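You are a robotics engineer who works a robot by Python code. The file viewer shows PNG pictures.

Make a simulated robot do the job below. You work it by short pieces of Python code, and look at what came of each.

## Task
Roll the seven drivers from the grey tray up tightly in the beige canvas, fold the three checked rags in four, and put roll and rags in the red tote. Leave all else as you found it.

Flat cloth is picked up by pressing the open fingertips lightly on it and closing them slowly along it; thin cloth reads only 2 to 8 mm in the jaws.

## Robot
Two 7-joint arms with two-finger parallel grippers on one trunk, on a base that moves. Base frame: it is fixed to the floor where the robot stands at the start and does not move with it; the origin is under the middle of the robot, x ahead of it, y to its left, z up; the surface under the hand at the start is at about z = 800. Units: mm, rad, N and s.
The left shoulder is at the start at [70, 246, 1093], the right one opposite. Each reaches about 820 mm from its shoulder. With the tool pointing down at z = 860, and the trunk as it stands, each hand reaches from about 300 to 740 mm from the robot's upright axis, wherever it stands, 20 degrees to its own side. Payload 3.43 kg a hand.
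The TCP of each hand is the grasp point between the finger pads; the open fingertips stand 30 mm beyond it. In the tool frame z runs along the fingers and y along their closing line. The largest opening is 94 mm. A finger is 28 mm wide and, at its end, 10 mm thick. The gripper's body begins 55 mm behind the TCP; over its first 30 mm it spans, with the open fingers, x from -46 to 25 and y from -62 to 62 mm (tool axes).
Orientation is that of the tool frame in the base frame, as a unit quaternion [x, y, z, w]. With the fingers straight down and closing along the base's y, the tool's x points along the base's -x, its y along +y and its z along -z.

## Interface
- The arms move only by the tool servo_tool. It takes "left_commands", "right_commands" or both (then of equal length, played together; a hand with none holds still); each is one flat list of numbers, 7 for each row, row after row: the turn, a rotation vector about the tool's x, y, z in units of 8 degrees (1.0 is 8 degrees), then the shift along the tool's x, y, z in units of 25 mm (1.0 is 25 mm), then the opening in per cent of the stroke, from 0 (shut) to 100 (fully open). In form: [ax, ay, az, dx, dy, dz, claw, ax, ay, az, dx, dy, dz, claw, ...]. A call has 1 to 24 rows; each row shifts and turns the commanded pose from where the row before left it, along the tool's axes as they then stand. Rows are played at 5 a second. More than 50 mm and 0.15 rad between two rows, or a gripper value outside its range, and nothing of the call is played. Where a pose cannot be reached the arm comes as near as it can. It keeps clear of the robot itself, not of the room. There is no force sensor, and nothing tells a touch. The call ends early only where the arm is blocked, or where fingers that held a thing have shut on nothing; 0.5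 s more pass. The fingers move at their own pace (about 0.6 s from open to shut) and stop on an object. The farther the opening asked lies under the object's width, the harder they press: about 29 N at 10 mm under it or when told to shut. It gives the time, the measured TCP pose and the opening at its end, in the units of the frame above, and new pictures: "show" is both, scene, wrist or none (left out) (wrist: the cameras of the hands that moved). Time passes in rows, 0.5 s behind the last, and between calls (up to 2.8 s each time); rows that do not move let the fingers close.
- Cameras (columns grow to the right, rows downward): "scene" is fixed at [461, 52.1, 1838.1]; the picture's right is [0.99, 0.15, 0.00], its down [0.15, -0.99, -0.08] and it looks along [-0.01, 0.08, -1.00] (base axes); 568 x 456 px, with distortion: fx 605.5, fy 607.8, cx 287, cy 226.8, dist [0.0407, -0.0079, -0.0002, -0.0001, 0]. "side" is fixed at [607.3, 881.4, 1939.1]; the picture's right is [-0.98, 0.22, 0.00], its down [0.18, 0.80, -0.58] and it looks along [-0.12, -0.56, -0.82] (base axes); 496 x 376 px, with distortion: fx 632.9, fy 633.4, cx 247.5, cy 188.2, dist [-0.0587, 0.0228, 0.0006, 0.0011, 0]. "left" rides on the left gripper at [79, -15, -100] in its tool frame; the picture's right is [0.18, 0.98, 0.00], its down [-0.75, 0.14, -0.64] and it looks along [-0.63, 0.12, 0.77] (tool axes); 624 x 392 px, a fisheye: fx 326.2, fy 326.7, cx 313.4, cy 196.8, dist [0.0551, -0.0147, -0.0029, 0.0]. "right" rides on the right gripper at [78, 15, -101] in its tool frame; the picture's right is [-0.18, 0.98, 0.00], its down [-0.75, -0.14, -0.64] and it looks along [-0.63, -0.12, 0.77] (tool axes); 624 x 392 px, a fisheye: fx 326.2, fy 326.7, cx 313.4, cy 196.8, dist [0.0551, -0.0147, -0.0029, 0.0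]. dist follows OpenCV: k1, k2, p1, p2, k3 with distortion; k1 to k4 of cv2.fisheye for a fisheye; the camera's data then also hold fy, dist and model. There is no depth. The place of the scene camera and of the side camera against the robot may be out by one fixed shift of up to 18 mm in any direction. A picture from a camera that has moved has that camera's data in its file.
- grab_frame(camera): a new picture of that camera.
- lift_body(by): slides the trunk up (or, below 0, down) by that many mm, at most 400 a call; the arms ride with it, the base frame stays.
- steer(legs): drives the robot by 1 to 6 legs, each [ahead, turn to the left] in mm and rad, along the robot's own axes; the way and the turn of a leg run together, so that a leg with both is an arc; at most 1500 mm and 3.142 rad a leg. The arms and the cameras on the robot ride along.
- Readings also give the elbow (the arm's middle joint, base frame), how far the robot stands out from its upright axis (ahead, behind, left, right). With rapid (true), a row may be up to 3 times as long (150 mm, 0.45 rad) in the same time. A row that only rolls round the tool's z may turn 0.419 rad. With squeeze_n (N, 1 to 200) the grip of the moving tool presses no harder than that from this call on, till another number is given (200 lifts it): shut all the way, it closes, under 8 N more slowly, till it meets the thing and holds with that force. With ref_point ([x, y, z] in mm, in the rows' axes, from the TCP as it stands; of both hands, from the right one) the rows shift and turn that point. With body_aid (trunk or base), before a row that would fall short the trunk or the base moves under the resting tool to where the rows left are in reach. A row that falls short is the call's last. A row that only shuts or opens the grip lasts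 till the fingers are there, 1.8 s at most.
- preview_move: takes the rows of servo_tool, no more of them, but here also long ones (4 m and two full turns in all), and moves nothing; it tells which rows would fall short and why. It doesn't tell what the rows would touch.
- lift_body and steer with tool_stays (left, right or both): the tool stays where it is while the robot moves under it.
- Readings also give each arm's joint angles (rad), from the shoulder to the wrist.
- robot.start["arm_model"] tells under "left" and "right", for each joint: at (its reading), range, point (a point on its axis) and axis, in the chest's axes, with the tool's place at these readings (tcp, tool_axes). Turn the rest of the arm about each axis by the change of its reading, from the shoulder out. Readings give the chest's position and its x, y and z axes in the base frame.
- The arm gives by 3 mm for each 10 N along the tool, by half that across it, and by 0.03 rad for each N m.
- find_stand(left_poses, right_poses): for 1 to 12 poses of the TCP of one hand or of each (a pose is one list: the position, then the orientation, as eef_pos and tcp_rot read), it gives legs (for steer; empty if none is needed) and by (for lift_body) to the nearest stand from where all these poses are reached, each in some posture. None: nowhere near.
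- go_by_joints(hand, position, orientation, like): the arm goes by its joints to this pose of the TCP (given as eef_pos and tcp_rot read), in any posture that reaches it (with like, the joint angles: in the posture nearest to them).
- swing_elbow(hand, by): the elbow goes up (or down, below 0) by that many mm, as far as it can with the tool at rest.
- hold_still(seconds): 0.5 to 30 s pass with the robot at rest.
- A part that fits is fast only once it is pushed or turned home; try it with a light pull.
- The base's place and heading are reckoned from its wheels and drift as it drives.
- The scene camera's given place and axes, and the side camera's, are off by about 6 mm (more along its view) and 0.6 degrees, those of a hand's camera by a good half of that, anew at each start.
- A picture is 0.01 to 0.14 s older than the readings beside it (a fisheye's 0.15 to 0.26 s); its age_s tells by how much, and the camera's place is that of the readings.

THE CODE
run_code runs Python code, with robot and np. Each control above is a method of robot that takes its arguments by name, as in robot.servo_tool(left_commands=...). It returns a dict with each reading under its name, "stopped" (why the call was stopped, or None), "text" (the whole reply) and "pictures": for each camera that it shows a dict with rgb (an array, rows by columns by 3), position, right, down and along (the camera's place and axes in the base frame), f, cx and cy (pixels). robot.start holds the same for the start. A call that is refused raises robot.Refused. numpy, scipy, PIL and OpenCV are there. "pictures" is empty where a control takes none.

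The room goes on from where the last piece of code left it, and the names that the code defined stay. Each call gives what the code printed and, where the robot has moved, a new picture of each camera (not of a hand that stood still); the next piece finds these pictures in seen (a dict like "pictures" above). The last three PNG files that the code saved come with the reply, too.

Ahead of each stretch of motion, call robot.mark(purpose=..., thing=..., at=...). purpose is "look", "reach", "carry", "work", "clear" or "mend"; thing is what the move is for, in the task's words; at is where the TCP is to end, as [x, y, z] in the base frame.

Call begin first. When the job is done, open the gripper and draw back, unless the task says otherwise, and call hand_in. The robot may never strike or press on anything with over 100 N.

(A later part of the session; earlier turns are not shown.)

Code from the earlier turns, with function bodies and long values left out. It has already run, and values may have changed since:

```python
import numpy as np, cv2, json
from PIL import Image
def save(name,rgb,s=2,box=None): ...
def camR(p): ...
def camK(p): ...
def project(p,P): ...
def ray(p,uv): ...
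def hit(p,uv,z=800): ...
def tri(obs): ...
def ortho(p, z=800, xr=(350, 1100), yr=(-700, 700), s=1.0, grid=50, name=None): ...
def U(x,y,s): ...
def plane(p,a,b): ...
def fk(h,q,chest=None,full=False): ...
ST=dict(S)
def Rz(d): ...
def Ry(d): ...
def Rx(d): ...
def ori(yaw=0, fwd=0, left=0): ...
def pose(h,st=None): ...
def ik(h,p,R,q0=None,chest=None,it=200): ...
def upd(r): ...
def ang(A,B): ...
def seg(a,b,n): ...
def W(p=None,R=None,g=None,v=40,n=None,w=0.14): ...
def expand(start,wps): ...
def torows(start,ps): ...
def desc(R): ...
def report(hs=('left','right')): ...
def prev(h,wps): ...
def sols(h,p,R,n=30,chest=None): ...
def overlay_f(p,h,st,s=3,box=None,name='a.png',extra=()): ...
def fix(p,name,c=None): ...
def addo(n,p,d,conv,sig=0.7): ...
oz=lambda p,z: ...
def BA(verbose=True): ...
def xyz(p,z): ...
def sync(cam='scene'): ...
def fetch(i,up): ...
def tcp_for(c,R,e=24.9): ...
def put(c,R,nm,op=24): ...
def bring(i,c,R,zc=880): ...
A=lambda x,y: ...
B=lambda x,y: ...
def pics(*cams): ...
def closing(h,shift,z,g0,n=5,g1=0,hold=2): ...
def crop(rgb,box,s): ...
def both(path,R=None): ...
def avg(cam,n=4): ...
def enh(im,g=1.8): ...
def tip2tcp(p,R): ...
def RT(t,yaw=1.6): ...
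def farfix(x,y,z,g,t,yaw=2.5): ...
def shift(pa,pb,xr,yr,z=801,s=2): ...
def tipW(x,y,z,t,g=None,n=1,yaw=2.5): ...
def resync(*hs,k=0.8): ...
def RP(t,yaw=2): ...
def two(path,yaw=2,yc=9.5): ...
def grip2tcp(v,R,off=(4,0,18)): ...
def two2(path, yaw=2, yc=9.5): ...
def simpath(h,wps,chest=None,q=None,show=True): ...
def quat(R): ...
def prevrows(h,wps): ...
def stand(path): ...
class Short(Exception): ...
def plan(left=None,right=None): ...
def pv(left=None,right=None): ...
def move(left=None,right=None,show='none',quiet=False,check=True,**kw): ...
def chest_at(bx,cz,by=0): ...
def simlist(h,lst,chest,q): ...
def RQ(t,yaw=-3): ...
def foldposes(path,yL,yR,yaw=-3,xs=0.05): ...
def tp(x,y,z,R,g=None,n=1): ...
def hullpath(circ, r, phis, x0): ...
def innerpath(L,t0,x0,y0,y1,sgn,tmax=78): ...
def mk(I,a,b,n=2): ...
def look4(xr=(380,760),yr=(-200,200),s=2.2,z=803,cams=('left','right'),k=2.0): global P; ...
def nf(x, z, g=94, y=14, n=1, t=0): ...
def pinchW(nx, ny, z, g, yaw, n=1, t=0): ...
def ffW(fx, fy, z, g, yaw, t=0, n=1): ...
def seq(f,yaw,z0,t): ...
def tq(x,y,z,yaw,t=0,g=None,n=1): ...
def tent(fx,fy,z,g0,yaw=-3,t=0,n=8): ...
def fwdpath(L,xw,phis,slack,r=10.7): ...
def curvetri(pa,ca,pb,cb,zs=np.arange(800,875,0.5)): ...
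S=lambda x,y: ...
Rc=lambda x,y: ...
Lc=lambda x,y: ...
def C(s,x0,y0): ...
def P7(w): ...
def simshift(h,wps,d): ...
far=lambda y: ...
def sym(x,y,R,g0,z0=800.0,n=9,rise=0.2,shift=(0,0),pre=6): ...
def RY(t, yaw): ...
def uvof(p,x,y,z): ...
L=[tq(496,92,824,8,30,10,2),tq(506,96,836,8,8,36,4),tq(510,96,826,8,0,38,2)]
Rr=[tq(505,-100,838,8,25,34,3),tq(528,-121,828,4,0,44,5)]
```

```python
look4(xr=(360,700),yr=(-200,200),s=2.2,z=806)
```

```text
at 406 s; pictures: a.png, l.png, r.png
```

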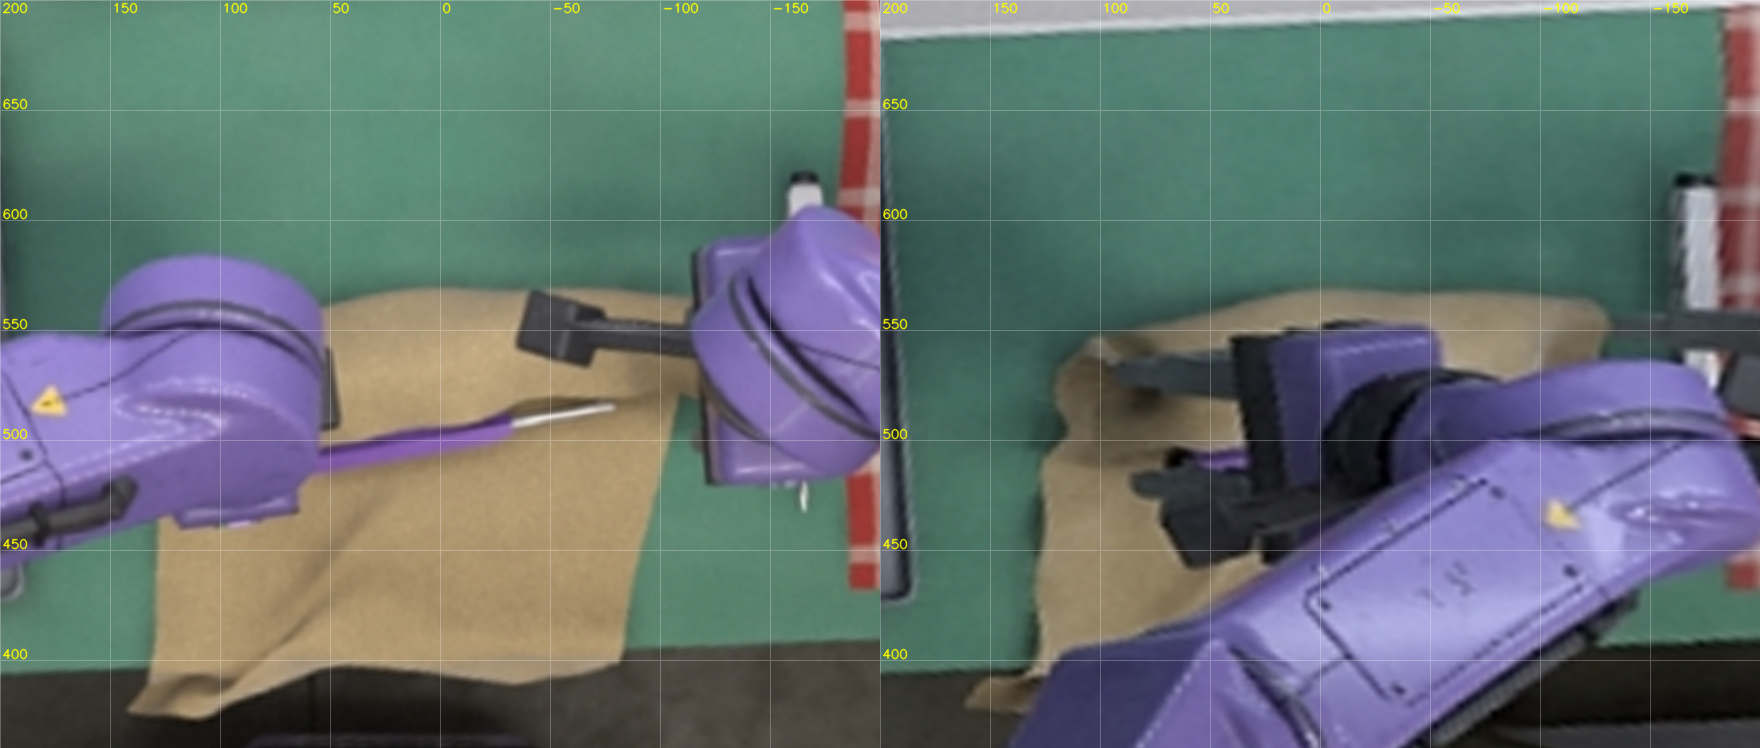

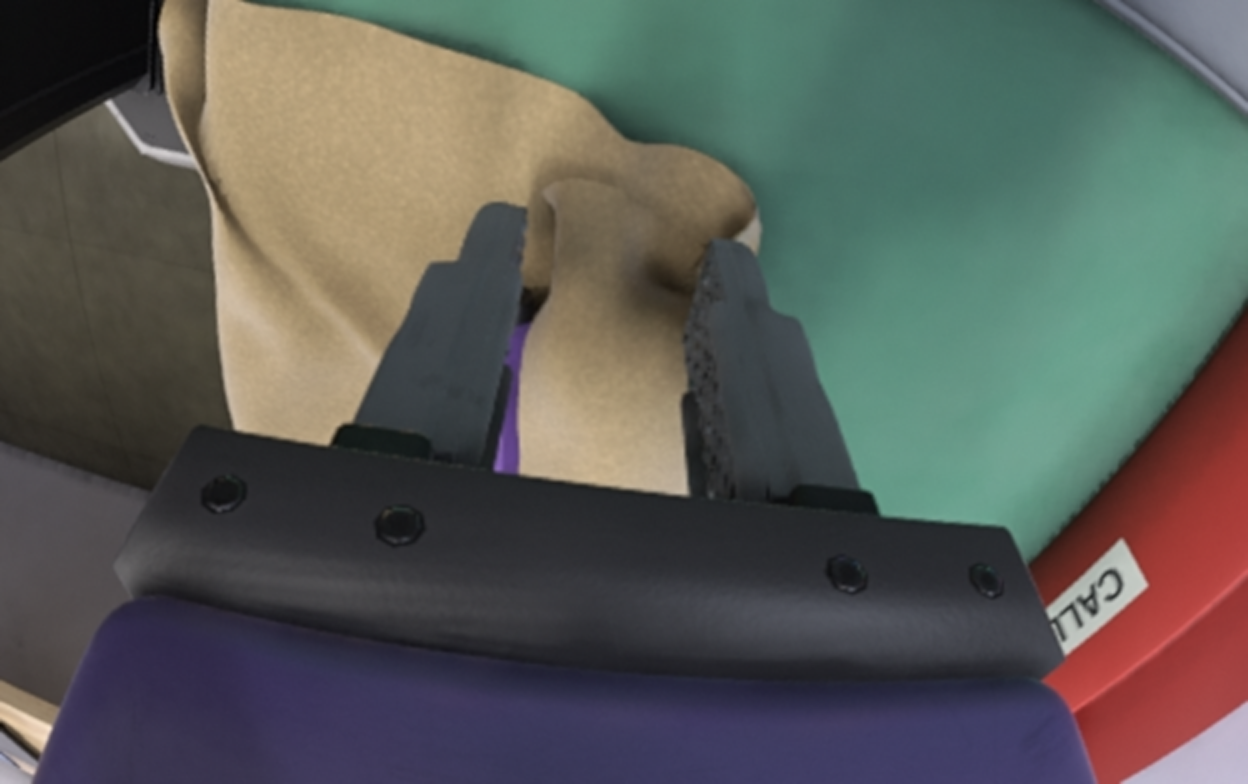

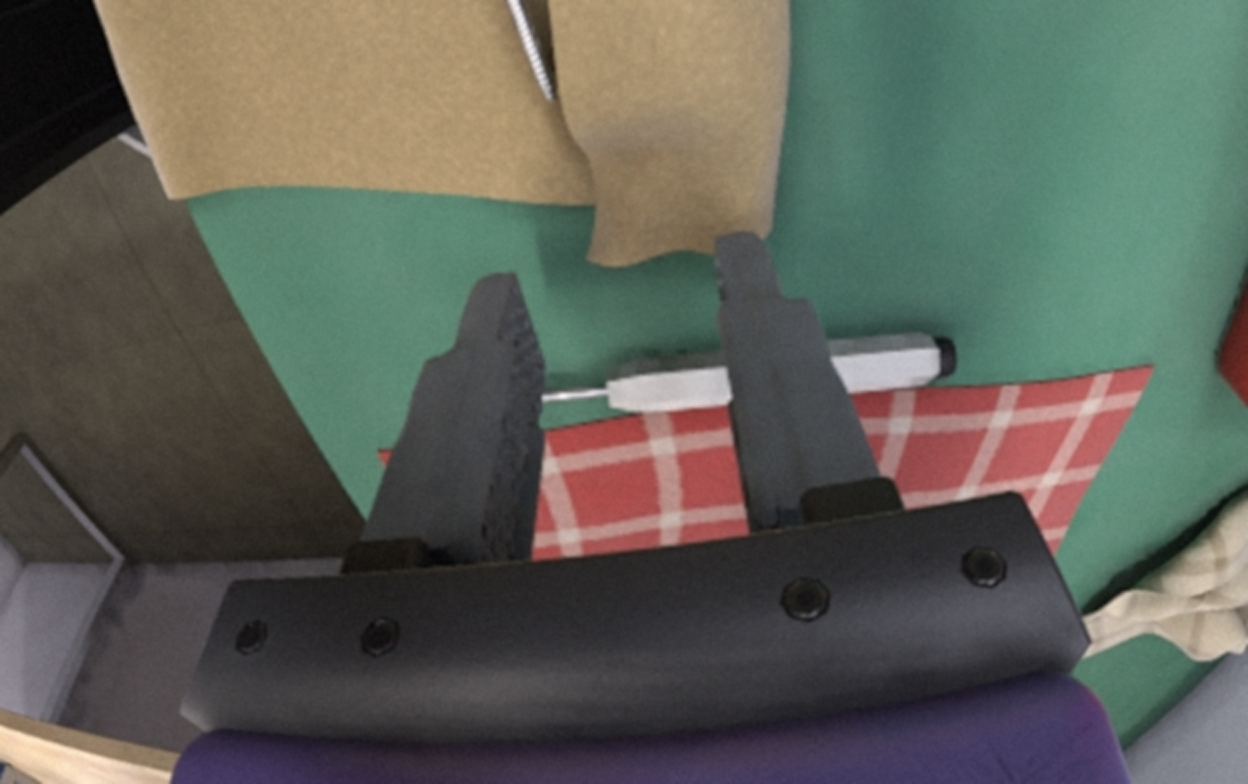

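```python
robot.mark(purpose='mend',thing='beige canvas',at=[535,-120,830])
L=[ffW(528,99.5,816,39,8,0,2),ffW(527,99.5,807,38,8,0,2)]
for k,g in enumerate(np.linspace(38,0,9)[1:]): L.append(ffW(527-(k+1)*1.2,99.5-(k+1)*0.17,807,g,8,0))
L.append(W(n=1))
Rr=[ffW(548,-120,808,42,4,0,2),ffW(548,-120,800.2,42,4,0,2)]
for g in np.linspace(42,0,9)[1:]: Rr.append(ffW(548,-120,800.2,g,4,0))
Rr.append(W(n=1))
r=move(left=L,right=Rr)
look4(xr=(360,700),yr=(-200,200),s=2.2,z=806)
```

```text
rows 13 t 408.7
left pos [517.5  97.6 838.2] err [ 0.1 -0.5  1.2] angerr 0.004 gap 2.1 q [1.377, 0.539, 1.286, 1.649, -1.368, -1.433, 0.15] elbow [371.0, 371.0, 1153.0]
right pos [ 547.1 -119.6  831.4] err [-0.9  0.4  1.2] angerr 0.003 gap 1.9 q [1.662, 0.419, 0.89, 1.552, 1.393, 1.089, -0.866] elbow [391.0, -342.0, 1218.0]
at 409 s; pictures: scene, right, left, side, a.png, l.png, r.png
```

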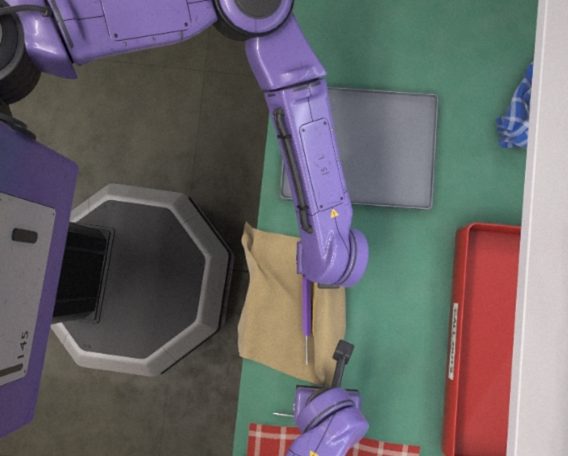

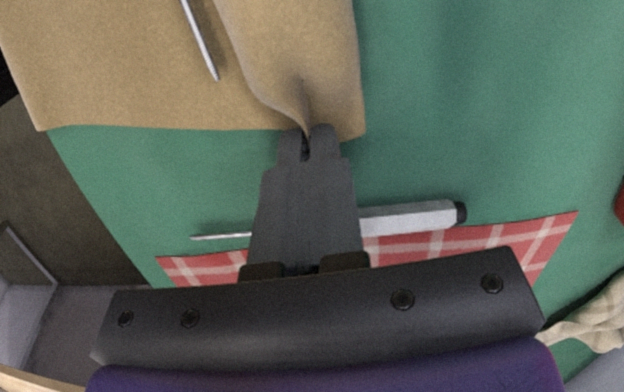

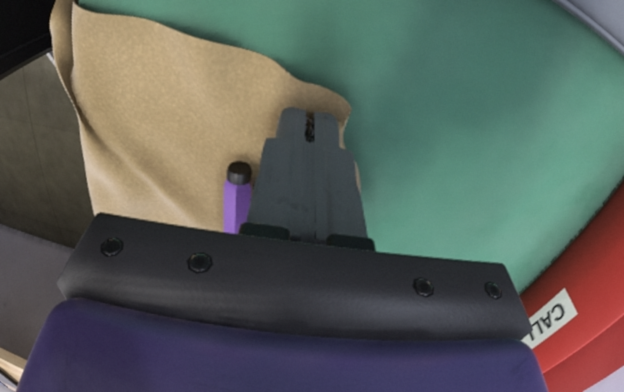

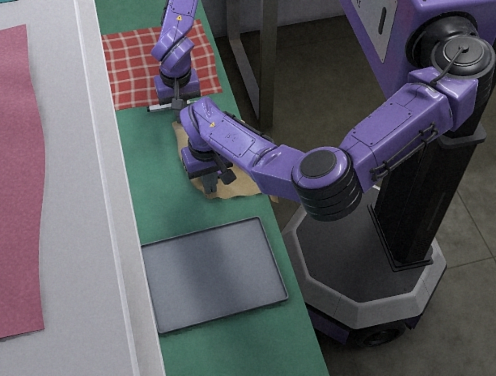

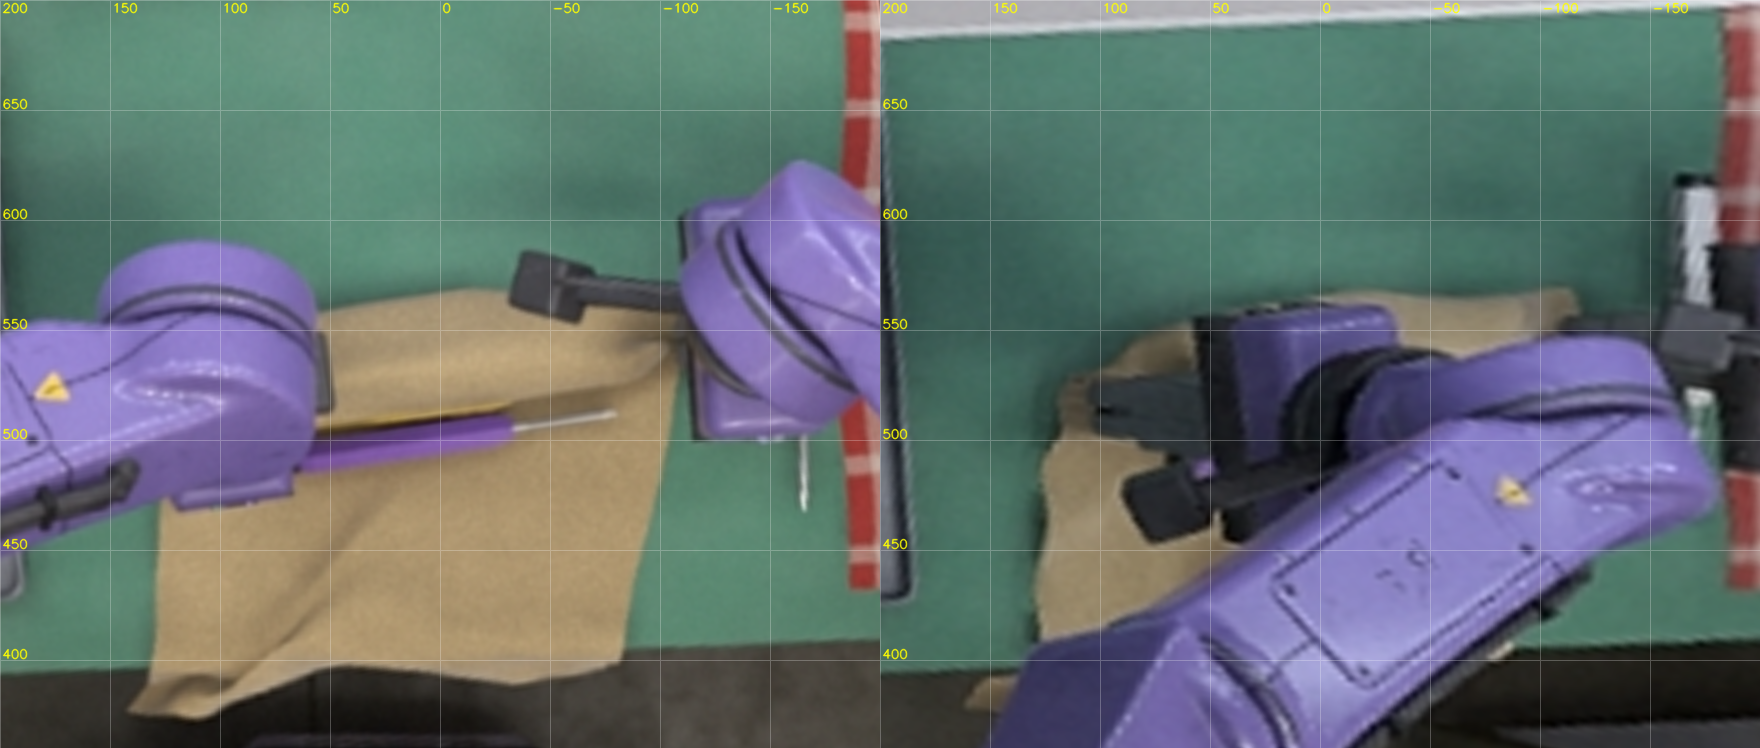

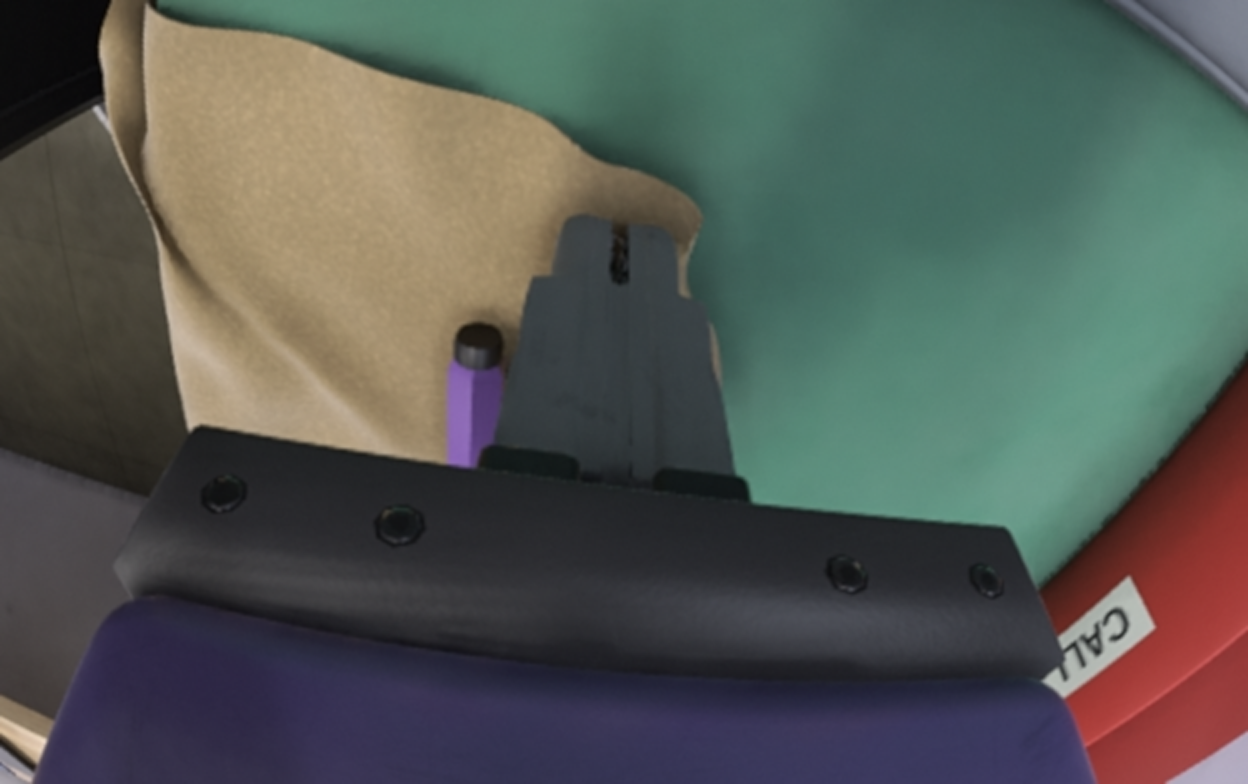

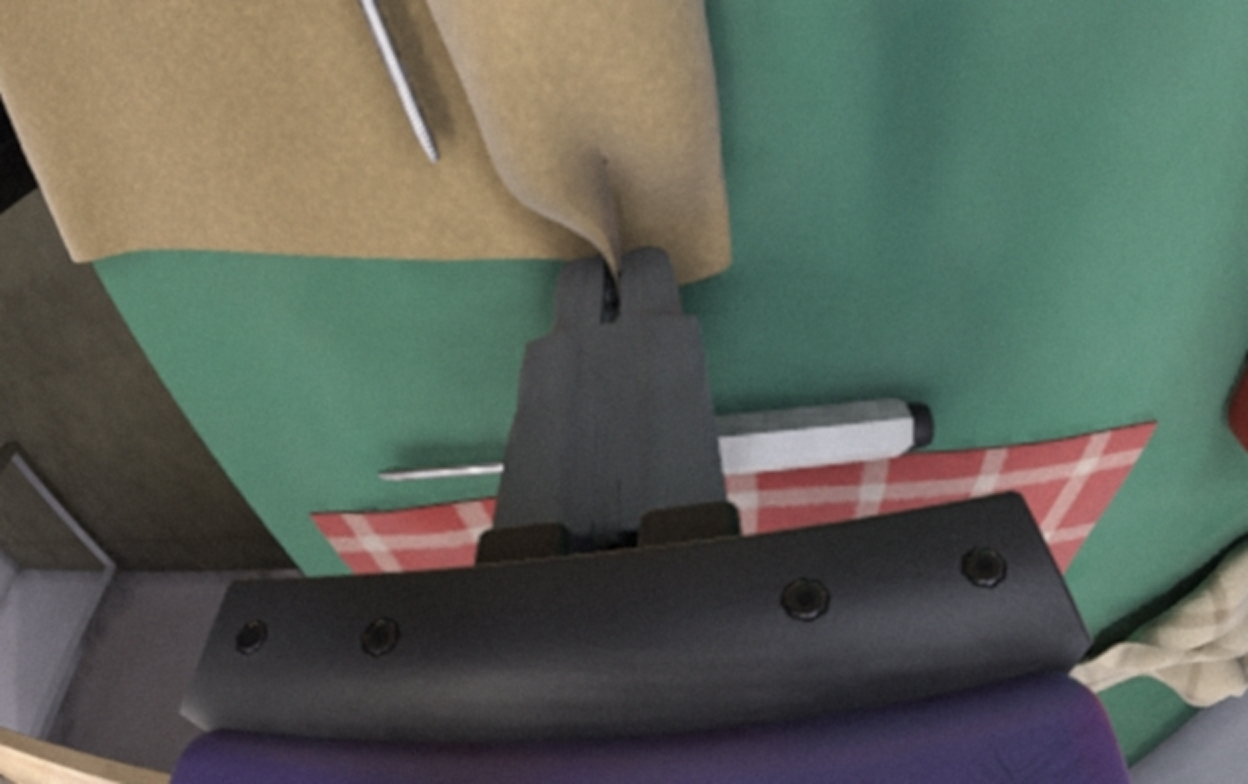

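```python
robot.mark(purpose='mend',thing='beige canvas',at=[600,-118,860])
L=[tq(518,99,825,8,0,0,2),tq(530,101,843,7,0,0,2),tq(555,103,848,5,0,0,2),tq(582,103,836,3,0,0,3)]
Rr=[tq(549,-119,818,4,0,0,2),tq(560,-118,834,4,0,0,2),tq(578,-117,836,3,0,0,2),tq(600,-116,828,2,0,0,3)]
r=move(left=L,right=Rr)
look4(xr=(340,700),yr=(-200,200),s=2.2,z=806)
```

```text
rows 9 t 410.9
left pos [582.6 103.2 865.8] err [ 0.6  0.2 -0.2] angerr 0.006 gap 2.1 q [1.403, 0.466, 1.358, 1.417, -1.241, -1.504, -0.094] elbow [381.0, 351.0, 1160.0]
right pos [ 599.6 -115.9  858. ] err [-0.4  0.1  0. ] angerr 0.006 gap 1.9 q [1.662, 0.354, 0.939, 1.351, 1.485, 1.182, -1.026] elbow [397.0, -323.0, 1220.0]
at 411 s; pictures: scene, right, left, side, a.png, l.png, r.png
```

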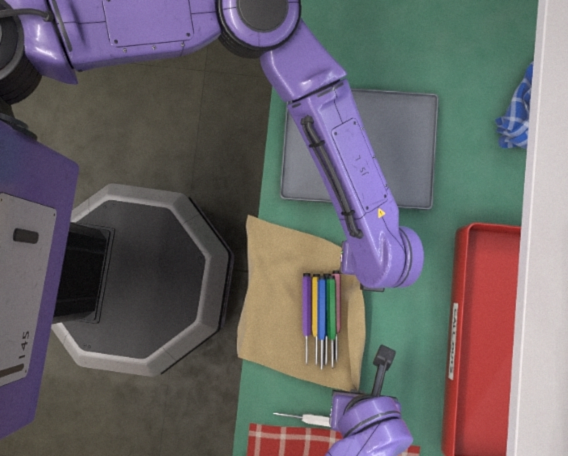

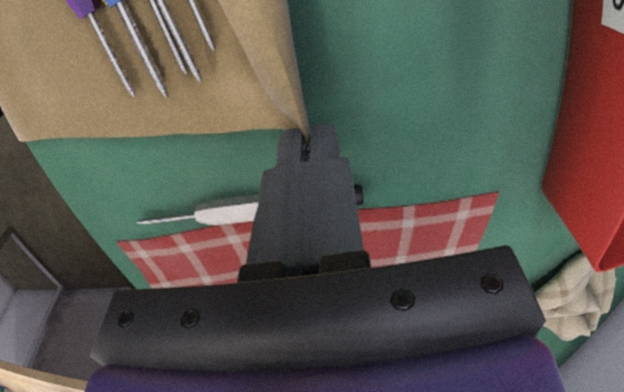

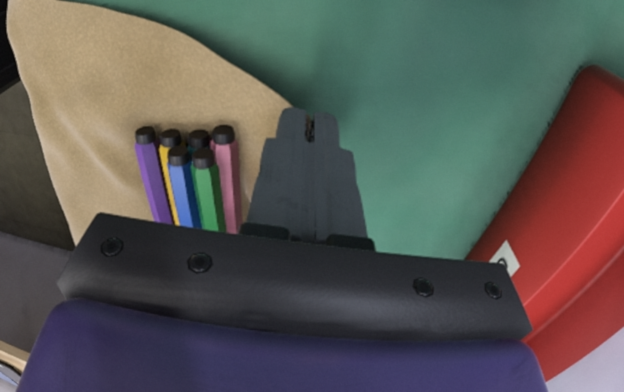

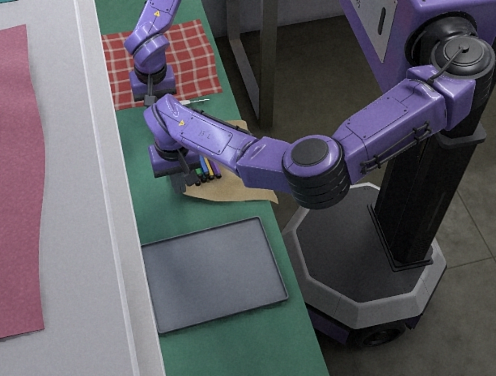

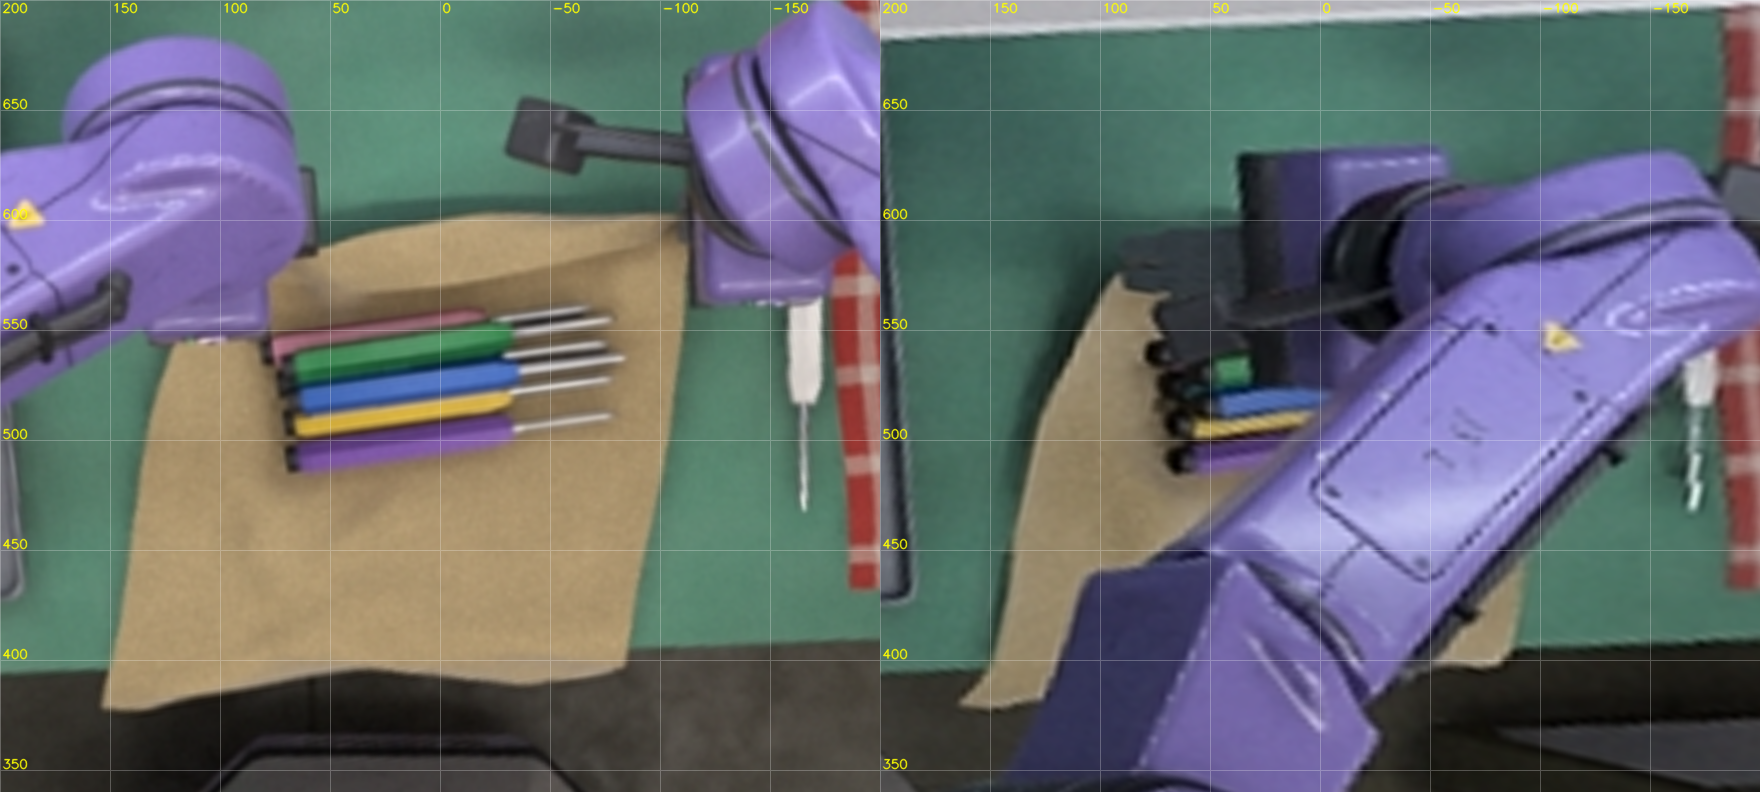

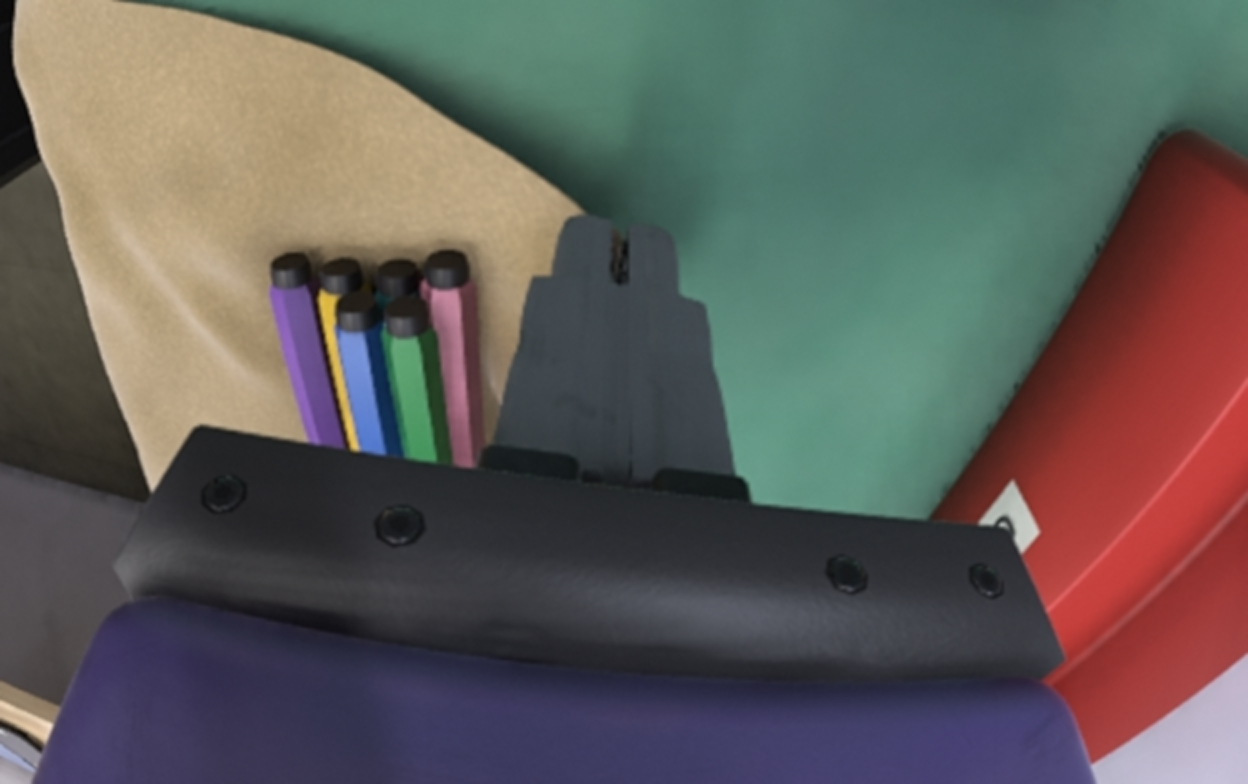

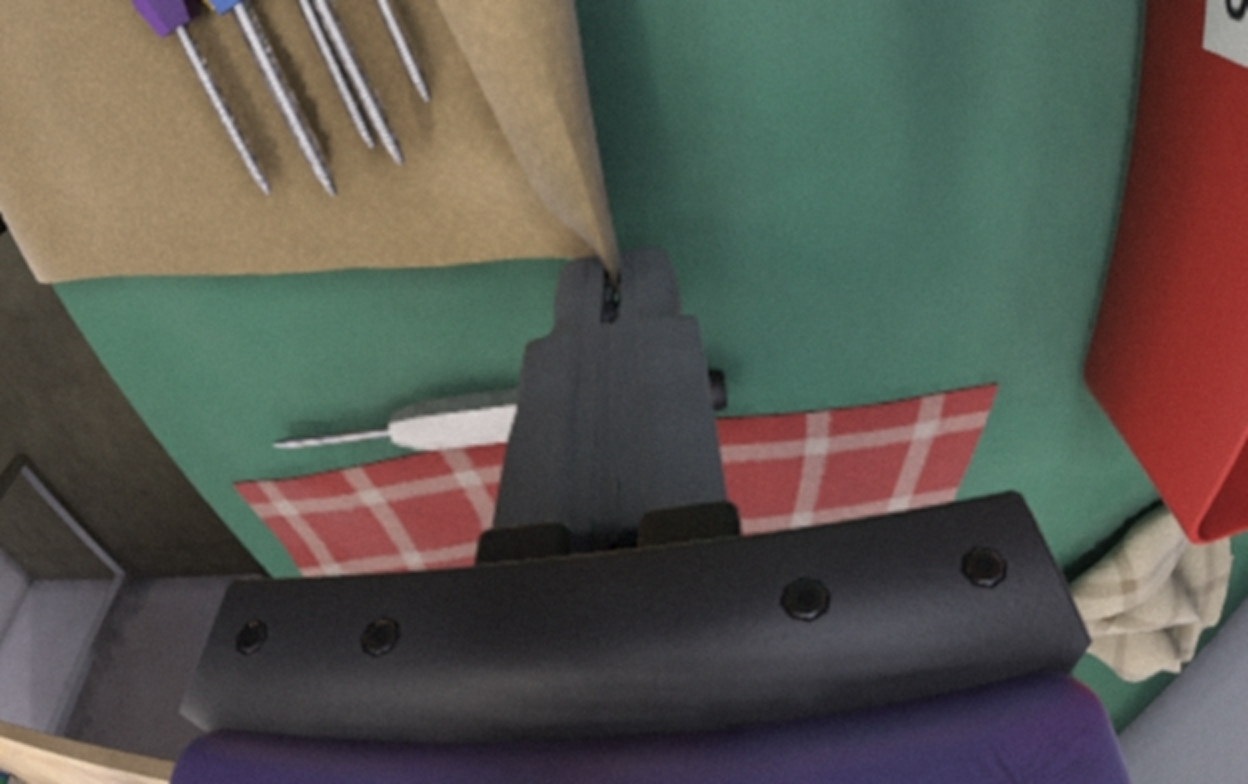

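```python
robot.mark(purpose='mend',thing='beige canvas',at=[640,-95,845])
L=[tq(595,110,824,3,0,0,2),tq(608,120,818,3,0,0,3),tq(618,128,815,3,0,0,3)]
Rr=[tq(614,-110,818,3,0,0,2),tq(630,-101,813,3,0,0,3),tq(644,-94,811,3,0,0,3)]
print(pv(L,Rr))
r=move(left=L,right=Rr)
look4(xr=(340,700),yr=(-200,200),s=2.2,z=806)
```

```text
every row is in reach
rows 8 t 413.4
left pos [618.2 128.2 844.9] err [ 0.2  0.2 -0.1] angerr 0.006 gap 2.1 q [1.363, 0.426, 1.361, 1.223, -1.237, -1.457, -0.265] elbow [383.0, 340.0, 1149.0]
right pos [643.3 -93.9 841.2] err [-0.7  0.1  0.2] angerr 0.006 gap 1.9 q [1.543, 0.183, 0.977, 1.002, 1.55, 1.241, -1.222] elbow [405.0, -274.0, 1187.0]
at 413 s; pictures: scene, right, left, side, a.png, l.png, r.png
```

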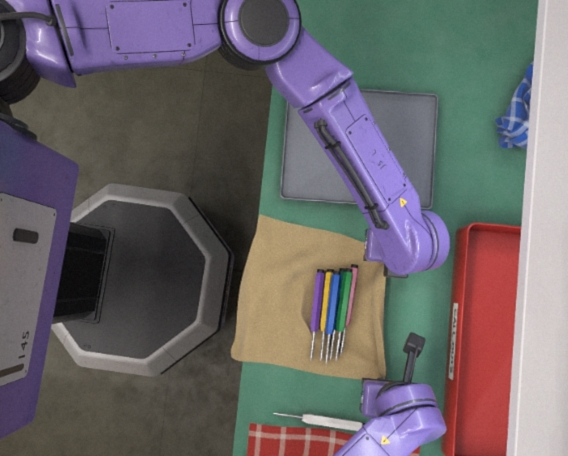

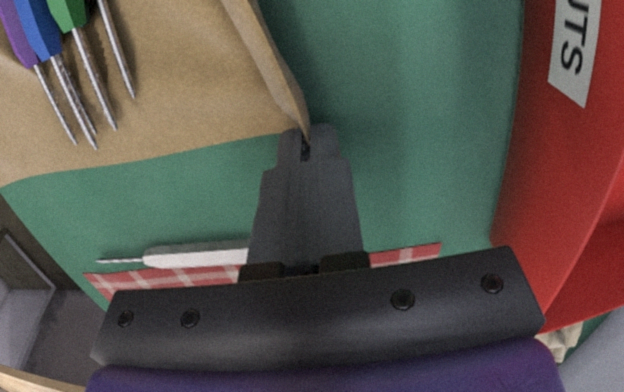

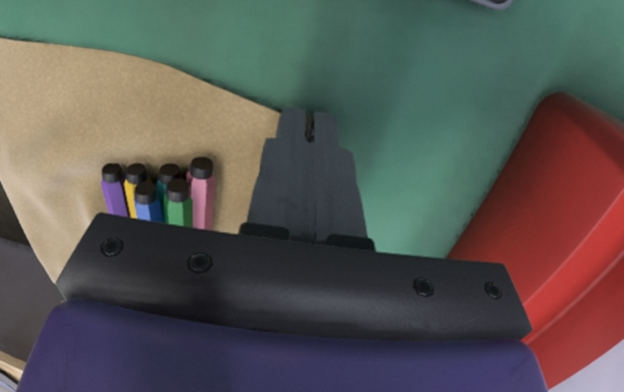

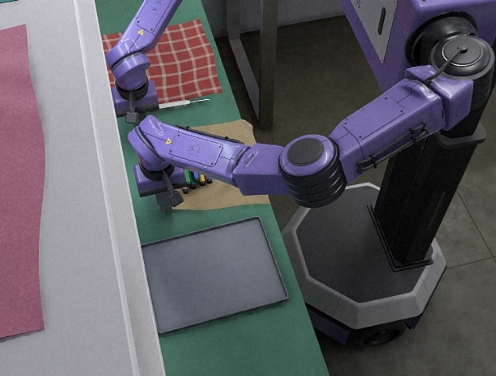

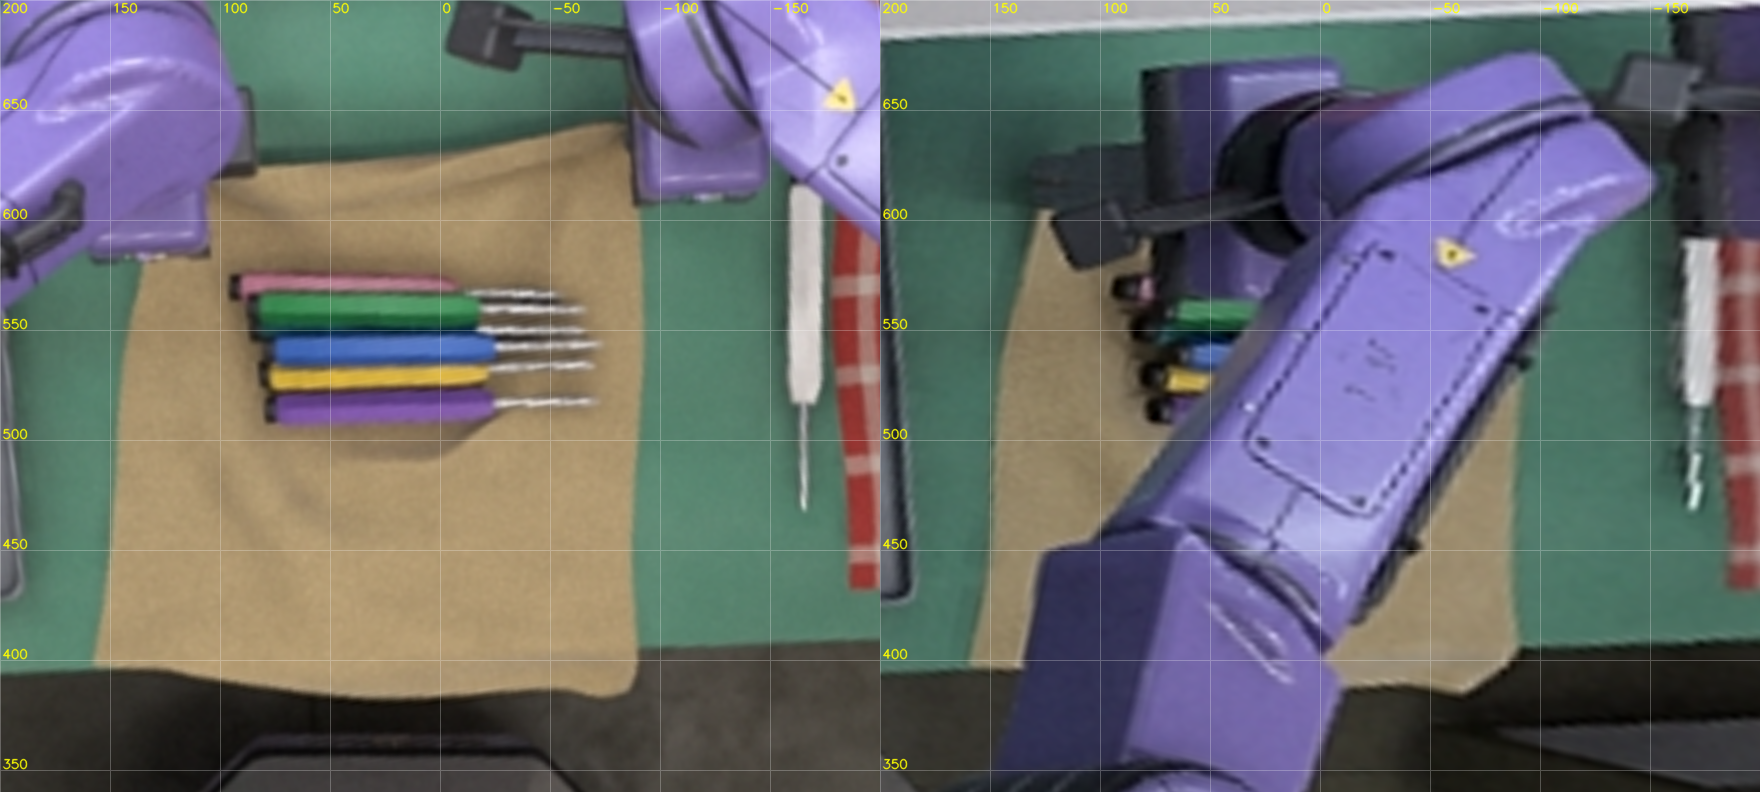

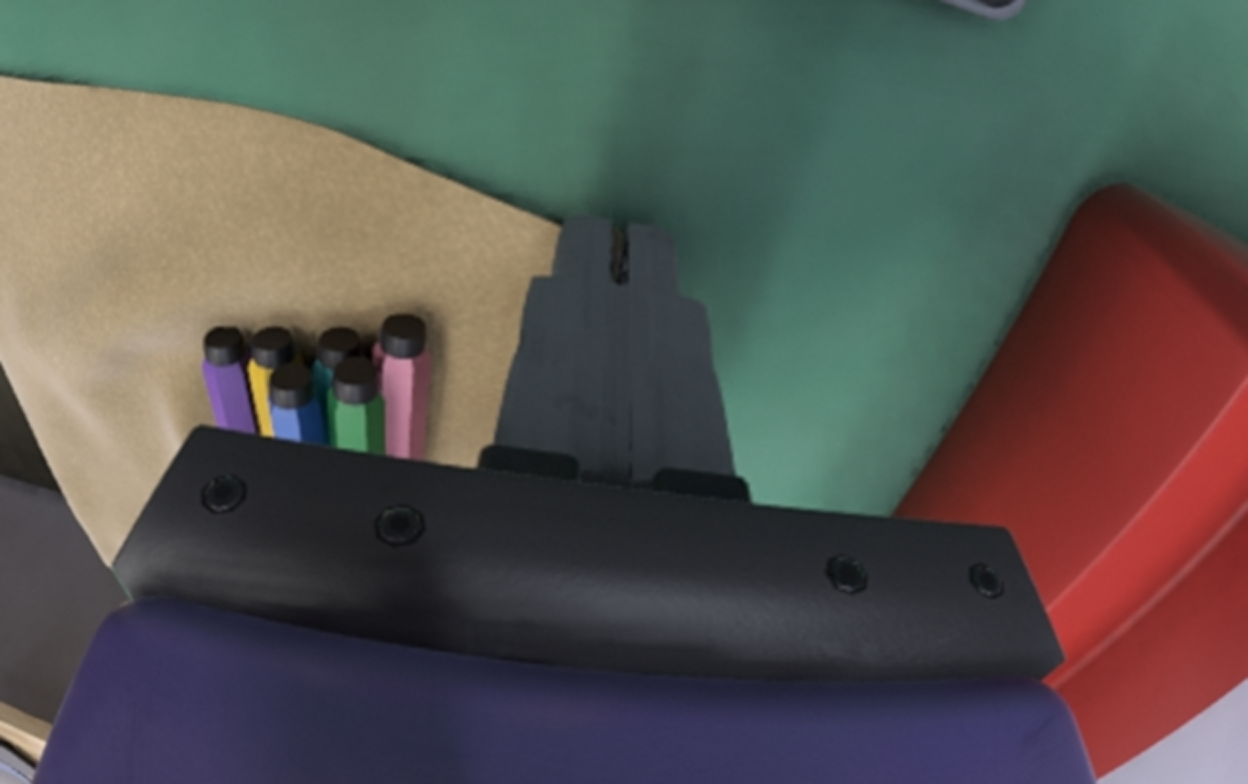

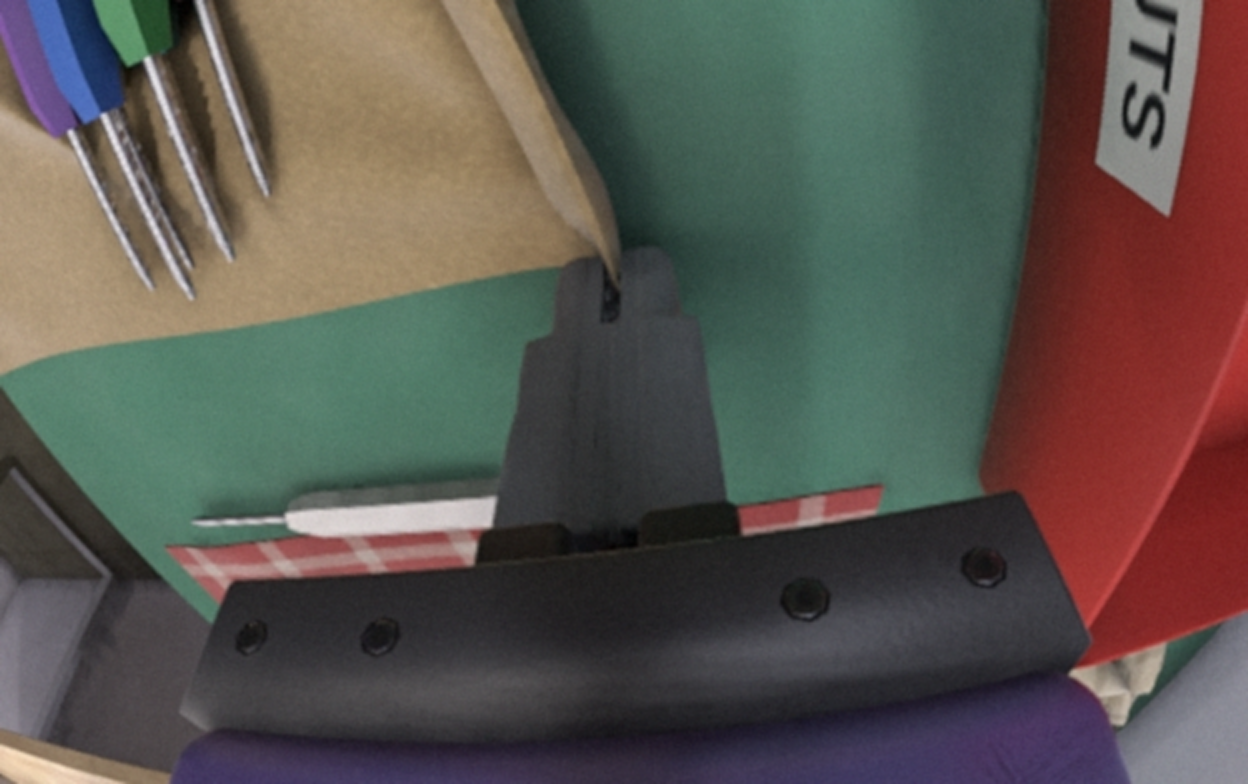

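```python
p=avg('scene',8);q=avg('side',8)
a=ortho(p,801,(350,470),(-130,200),5,grid=50);b=ortho(q,801,(350,470),(-130,200),5,grid=50)
Image.fromarray(np.vstack([a,b])).save('a.png')
a=ortho(p,806,(470,680),(-130,200),5,grid=50)
Image.fromarray(enh(a) if False else a).save('b.png')
```

```text
at 413 s; pictures: a.png, b.png
```

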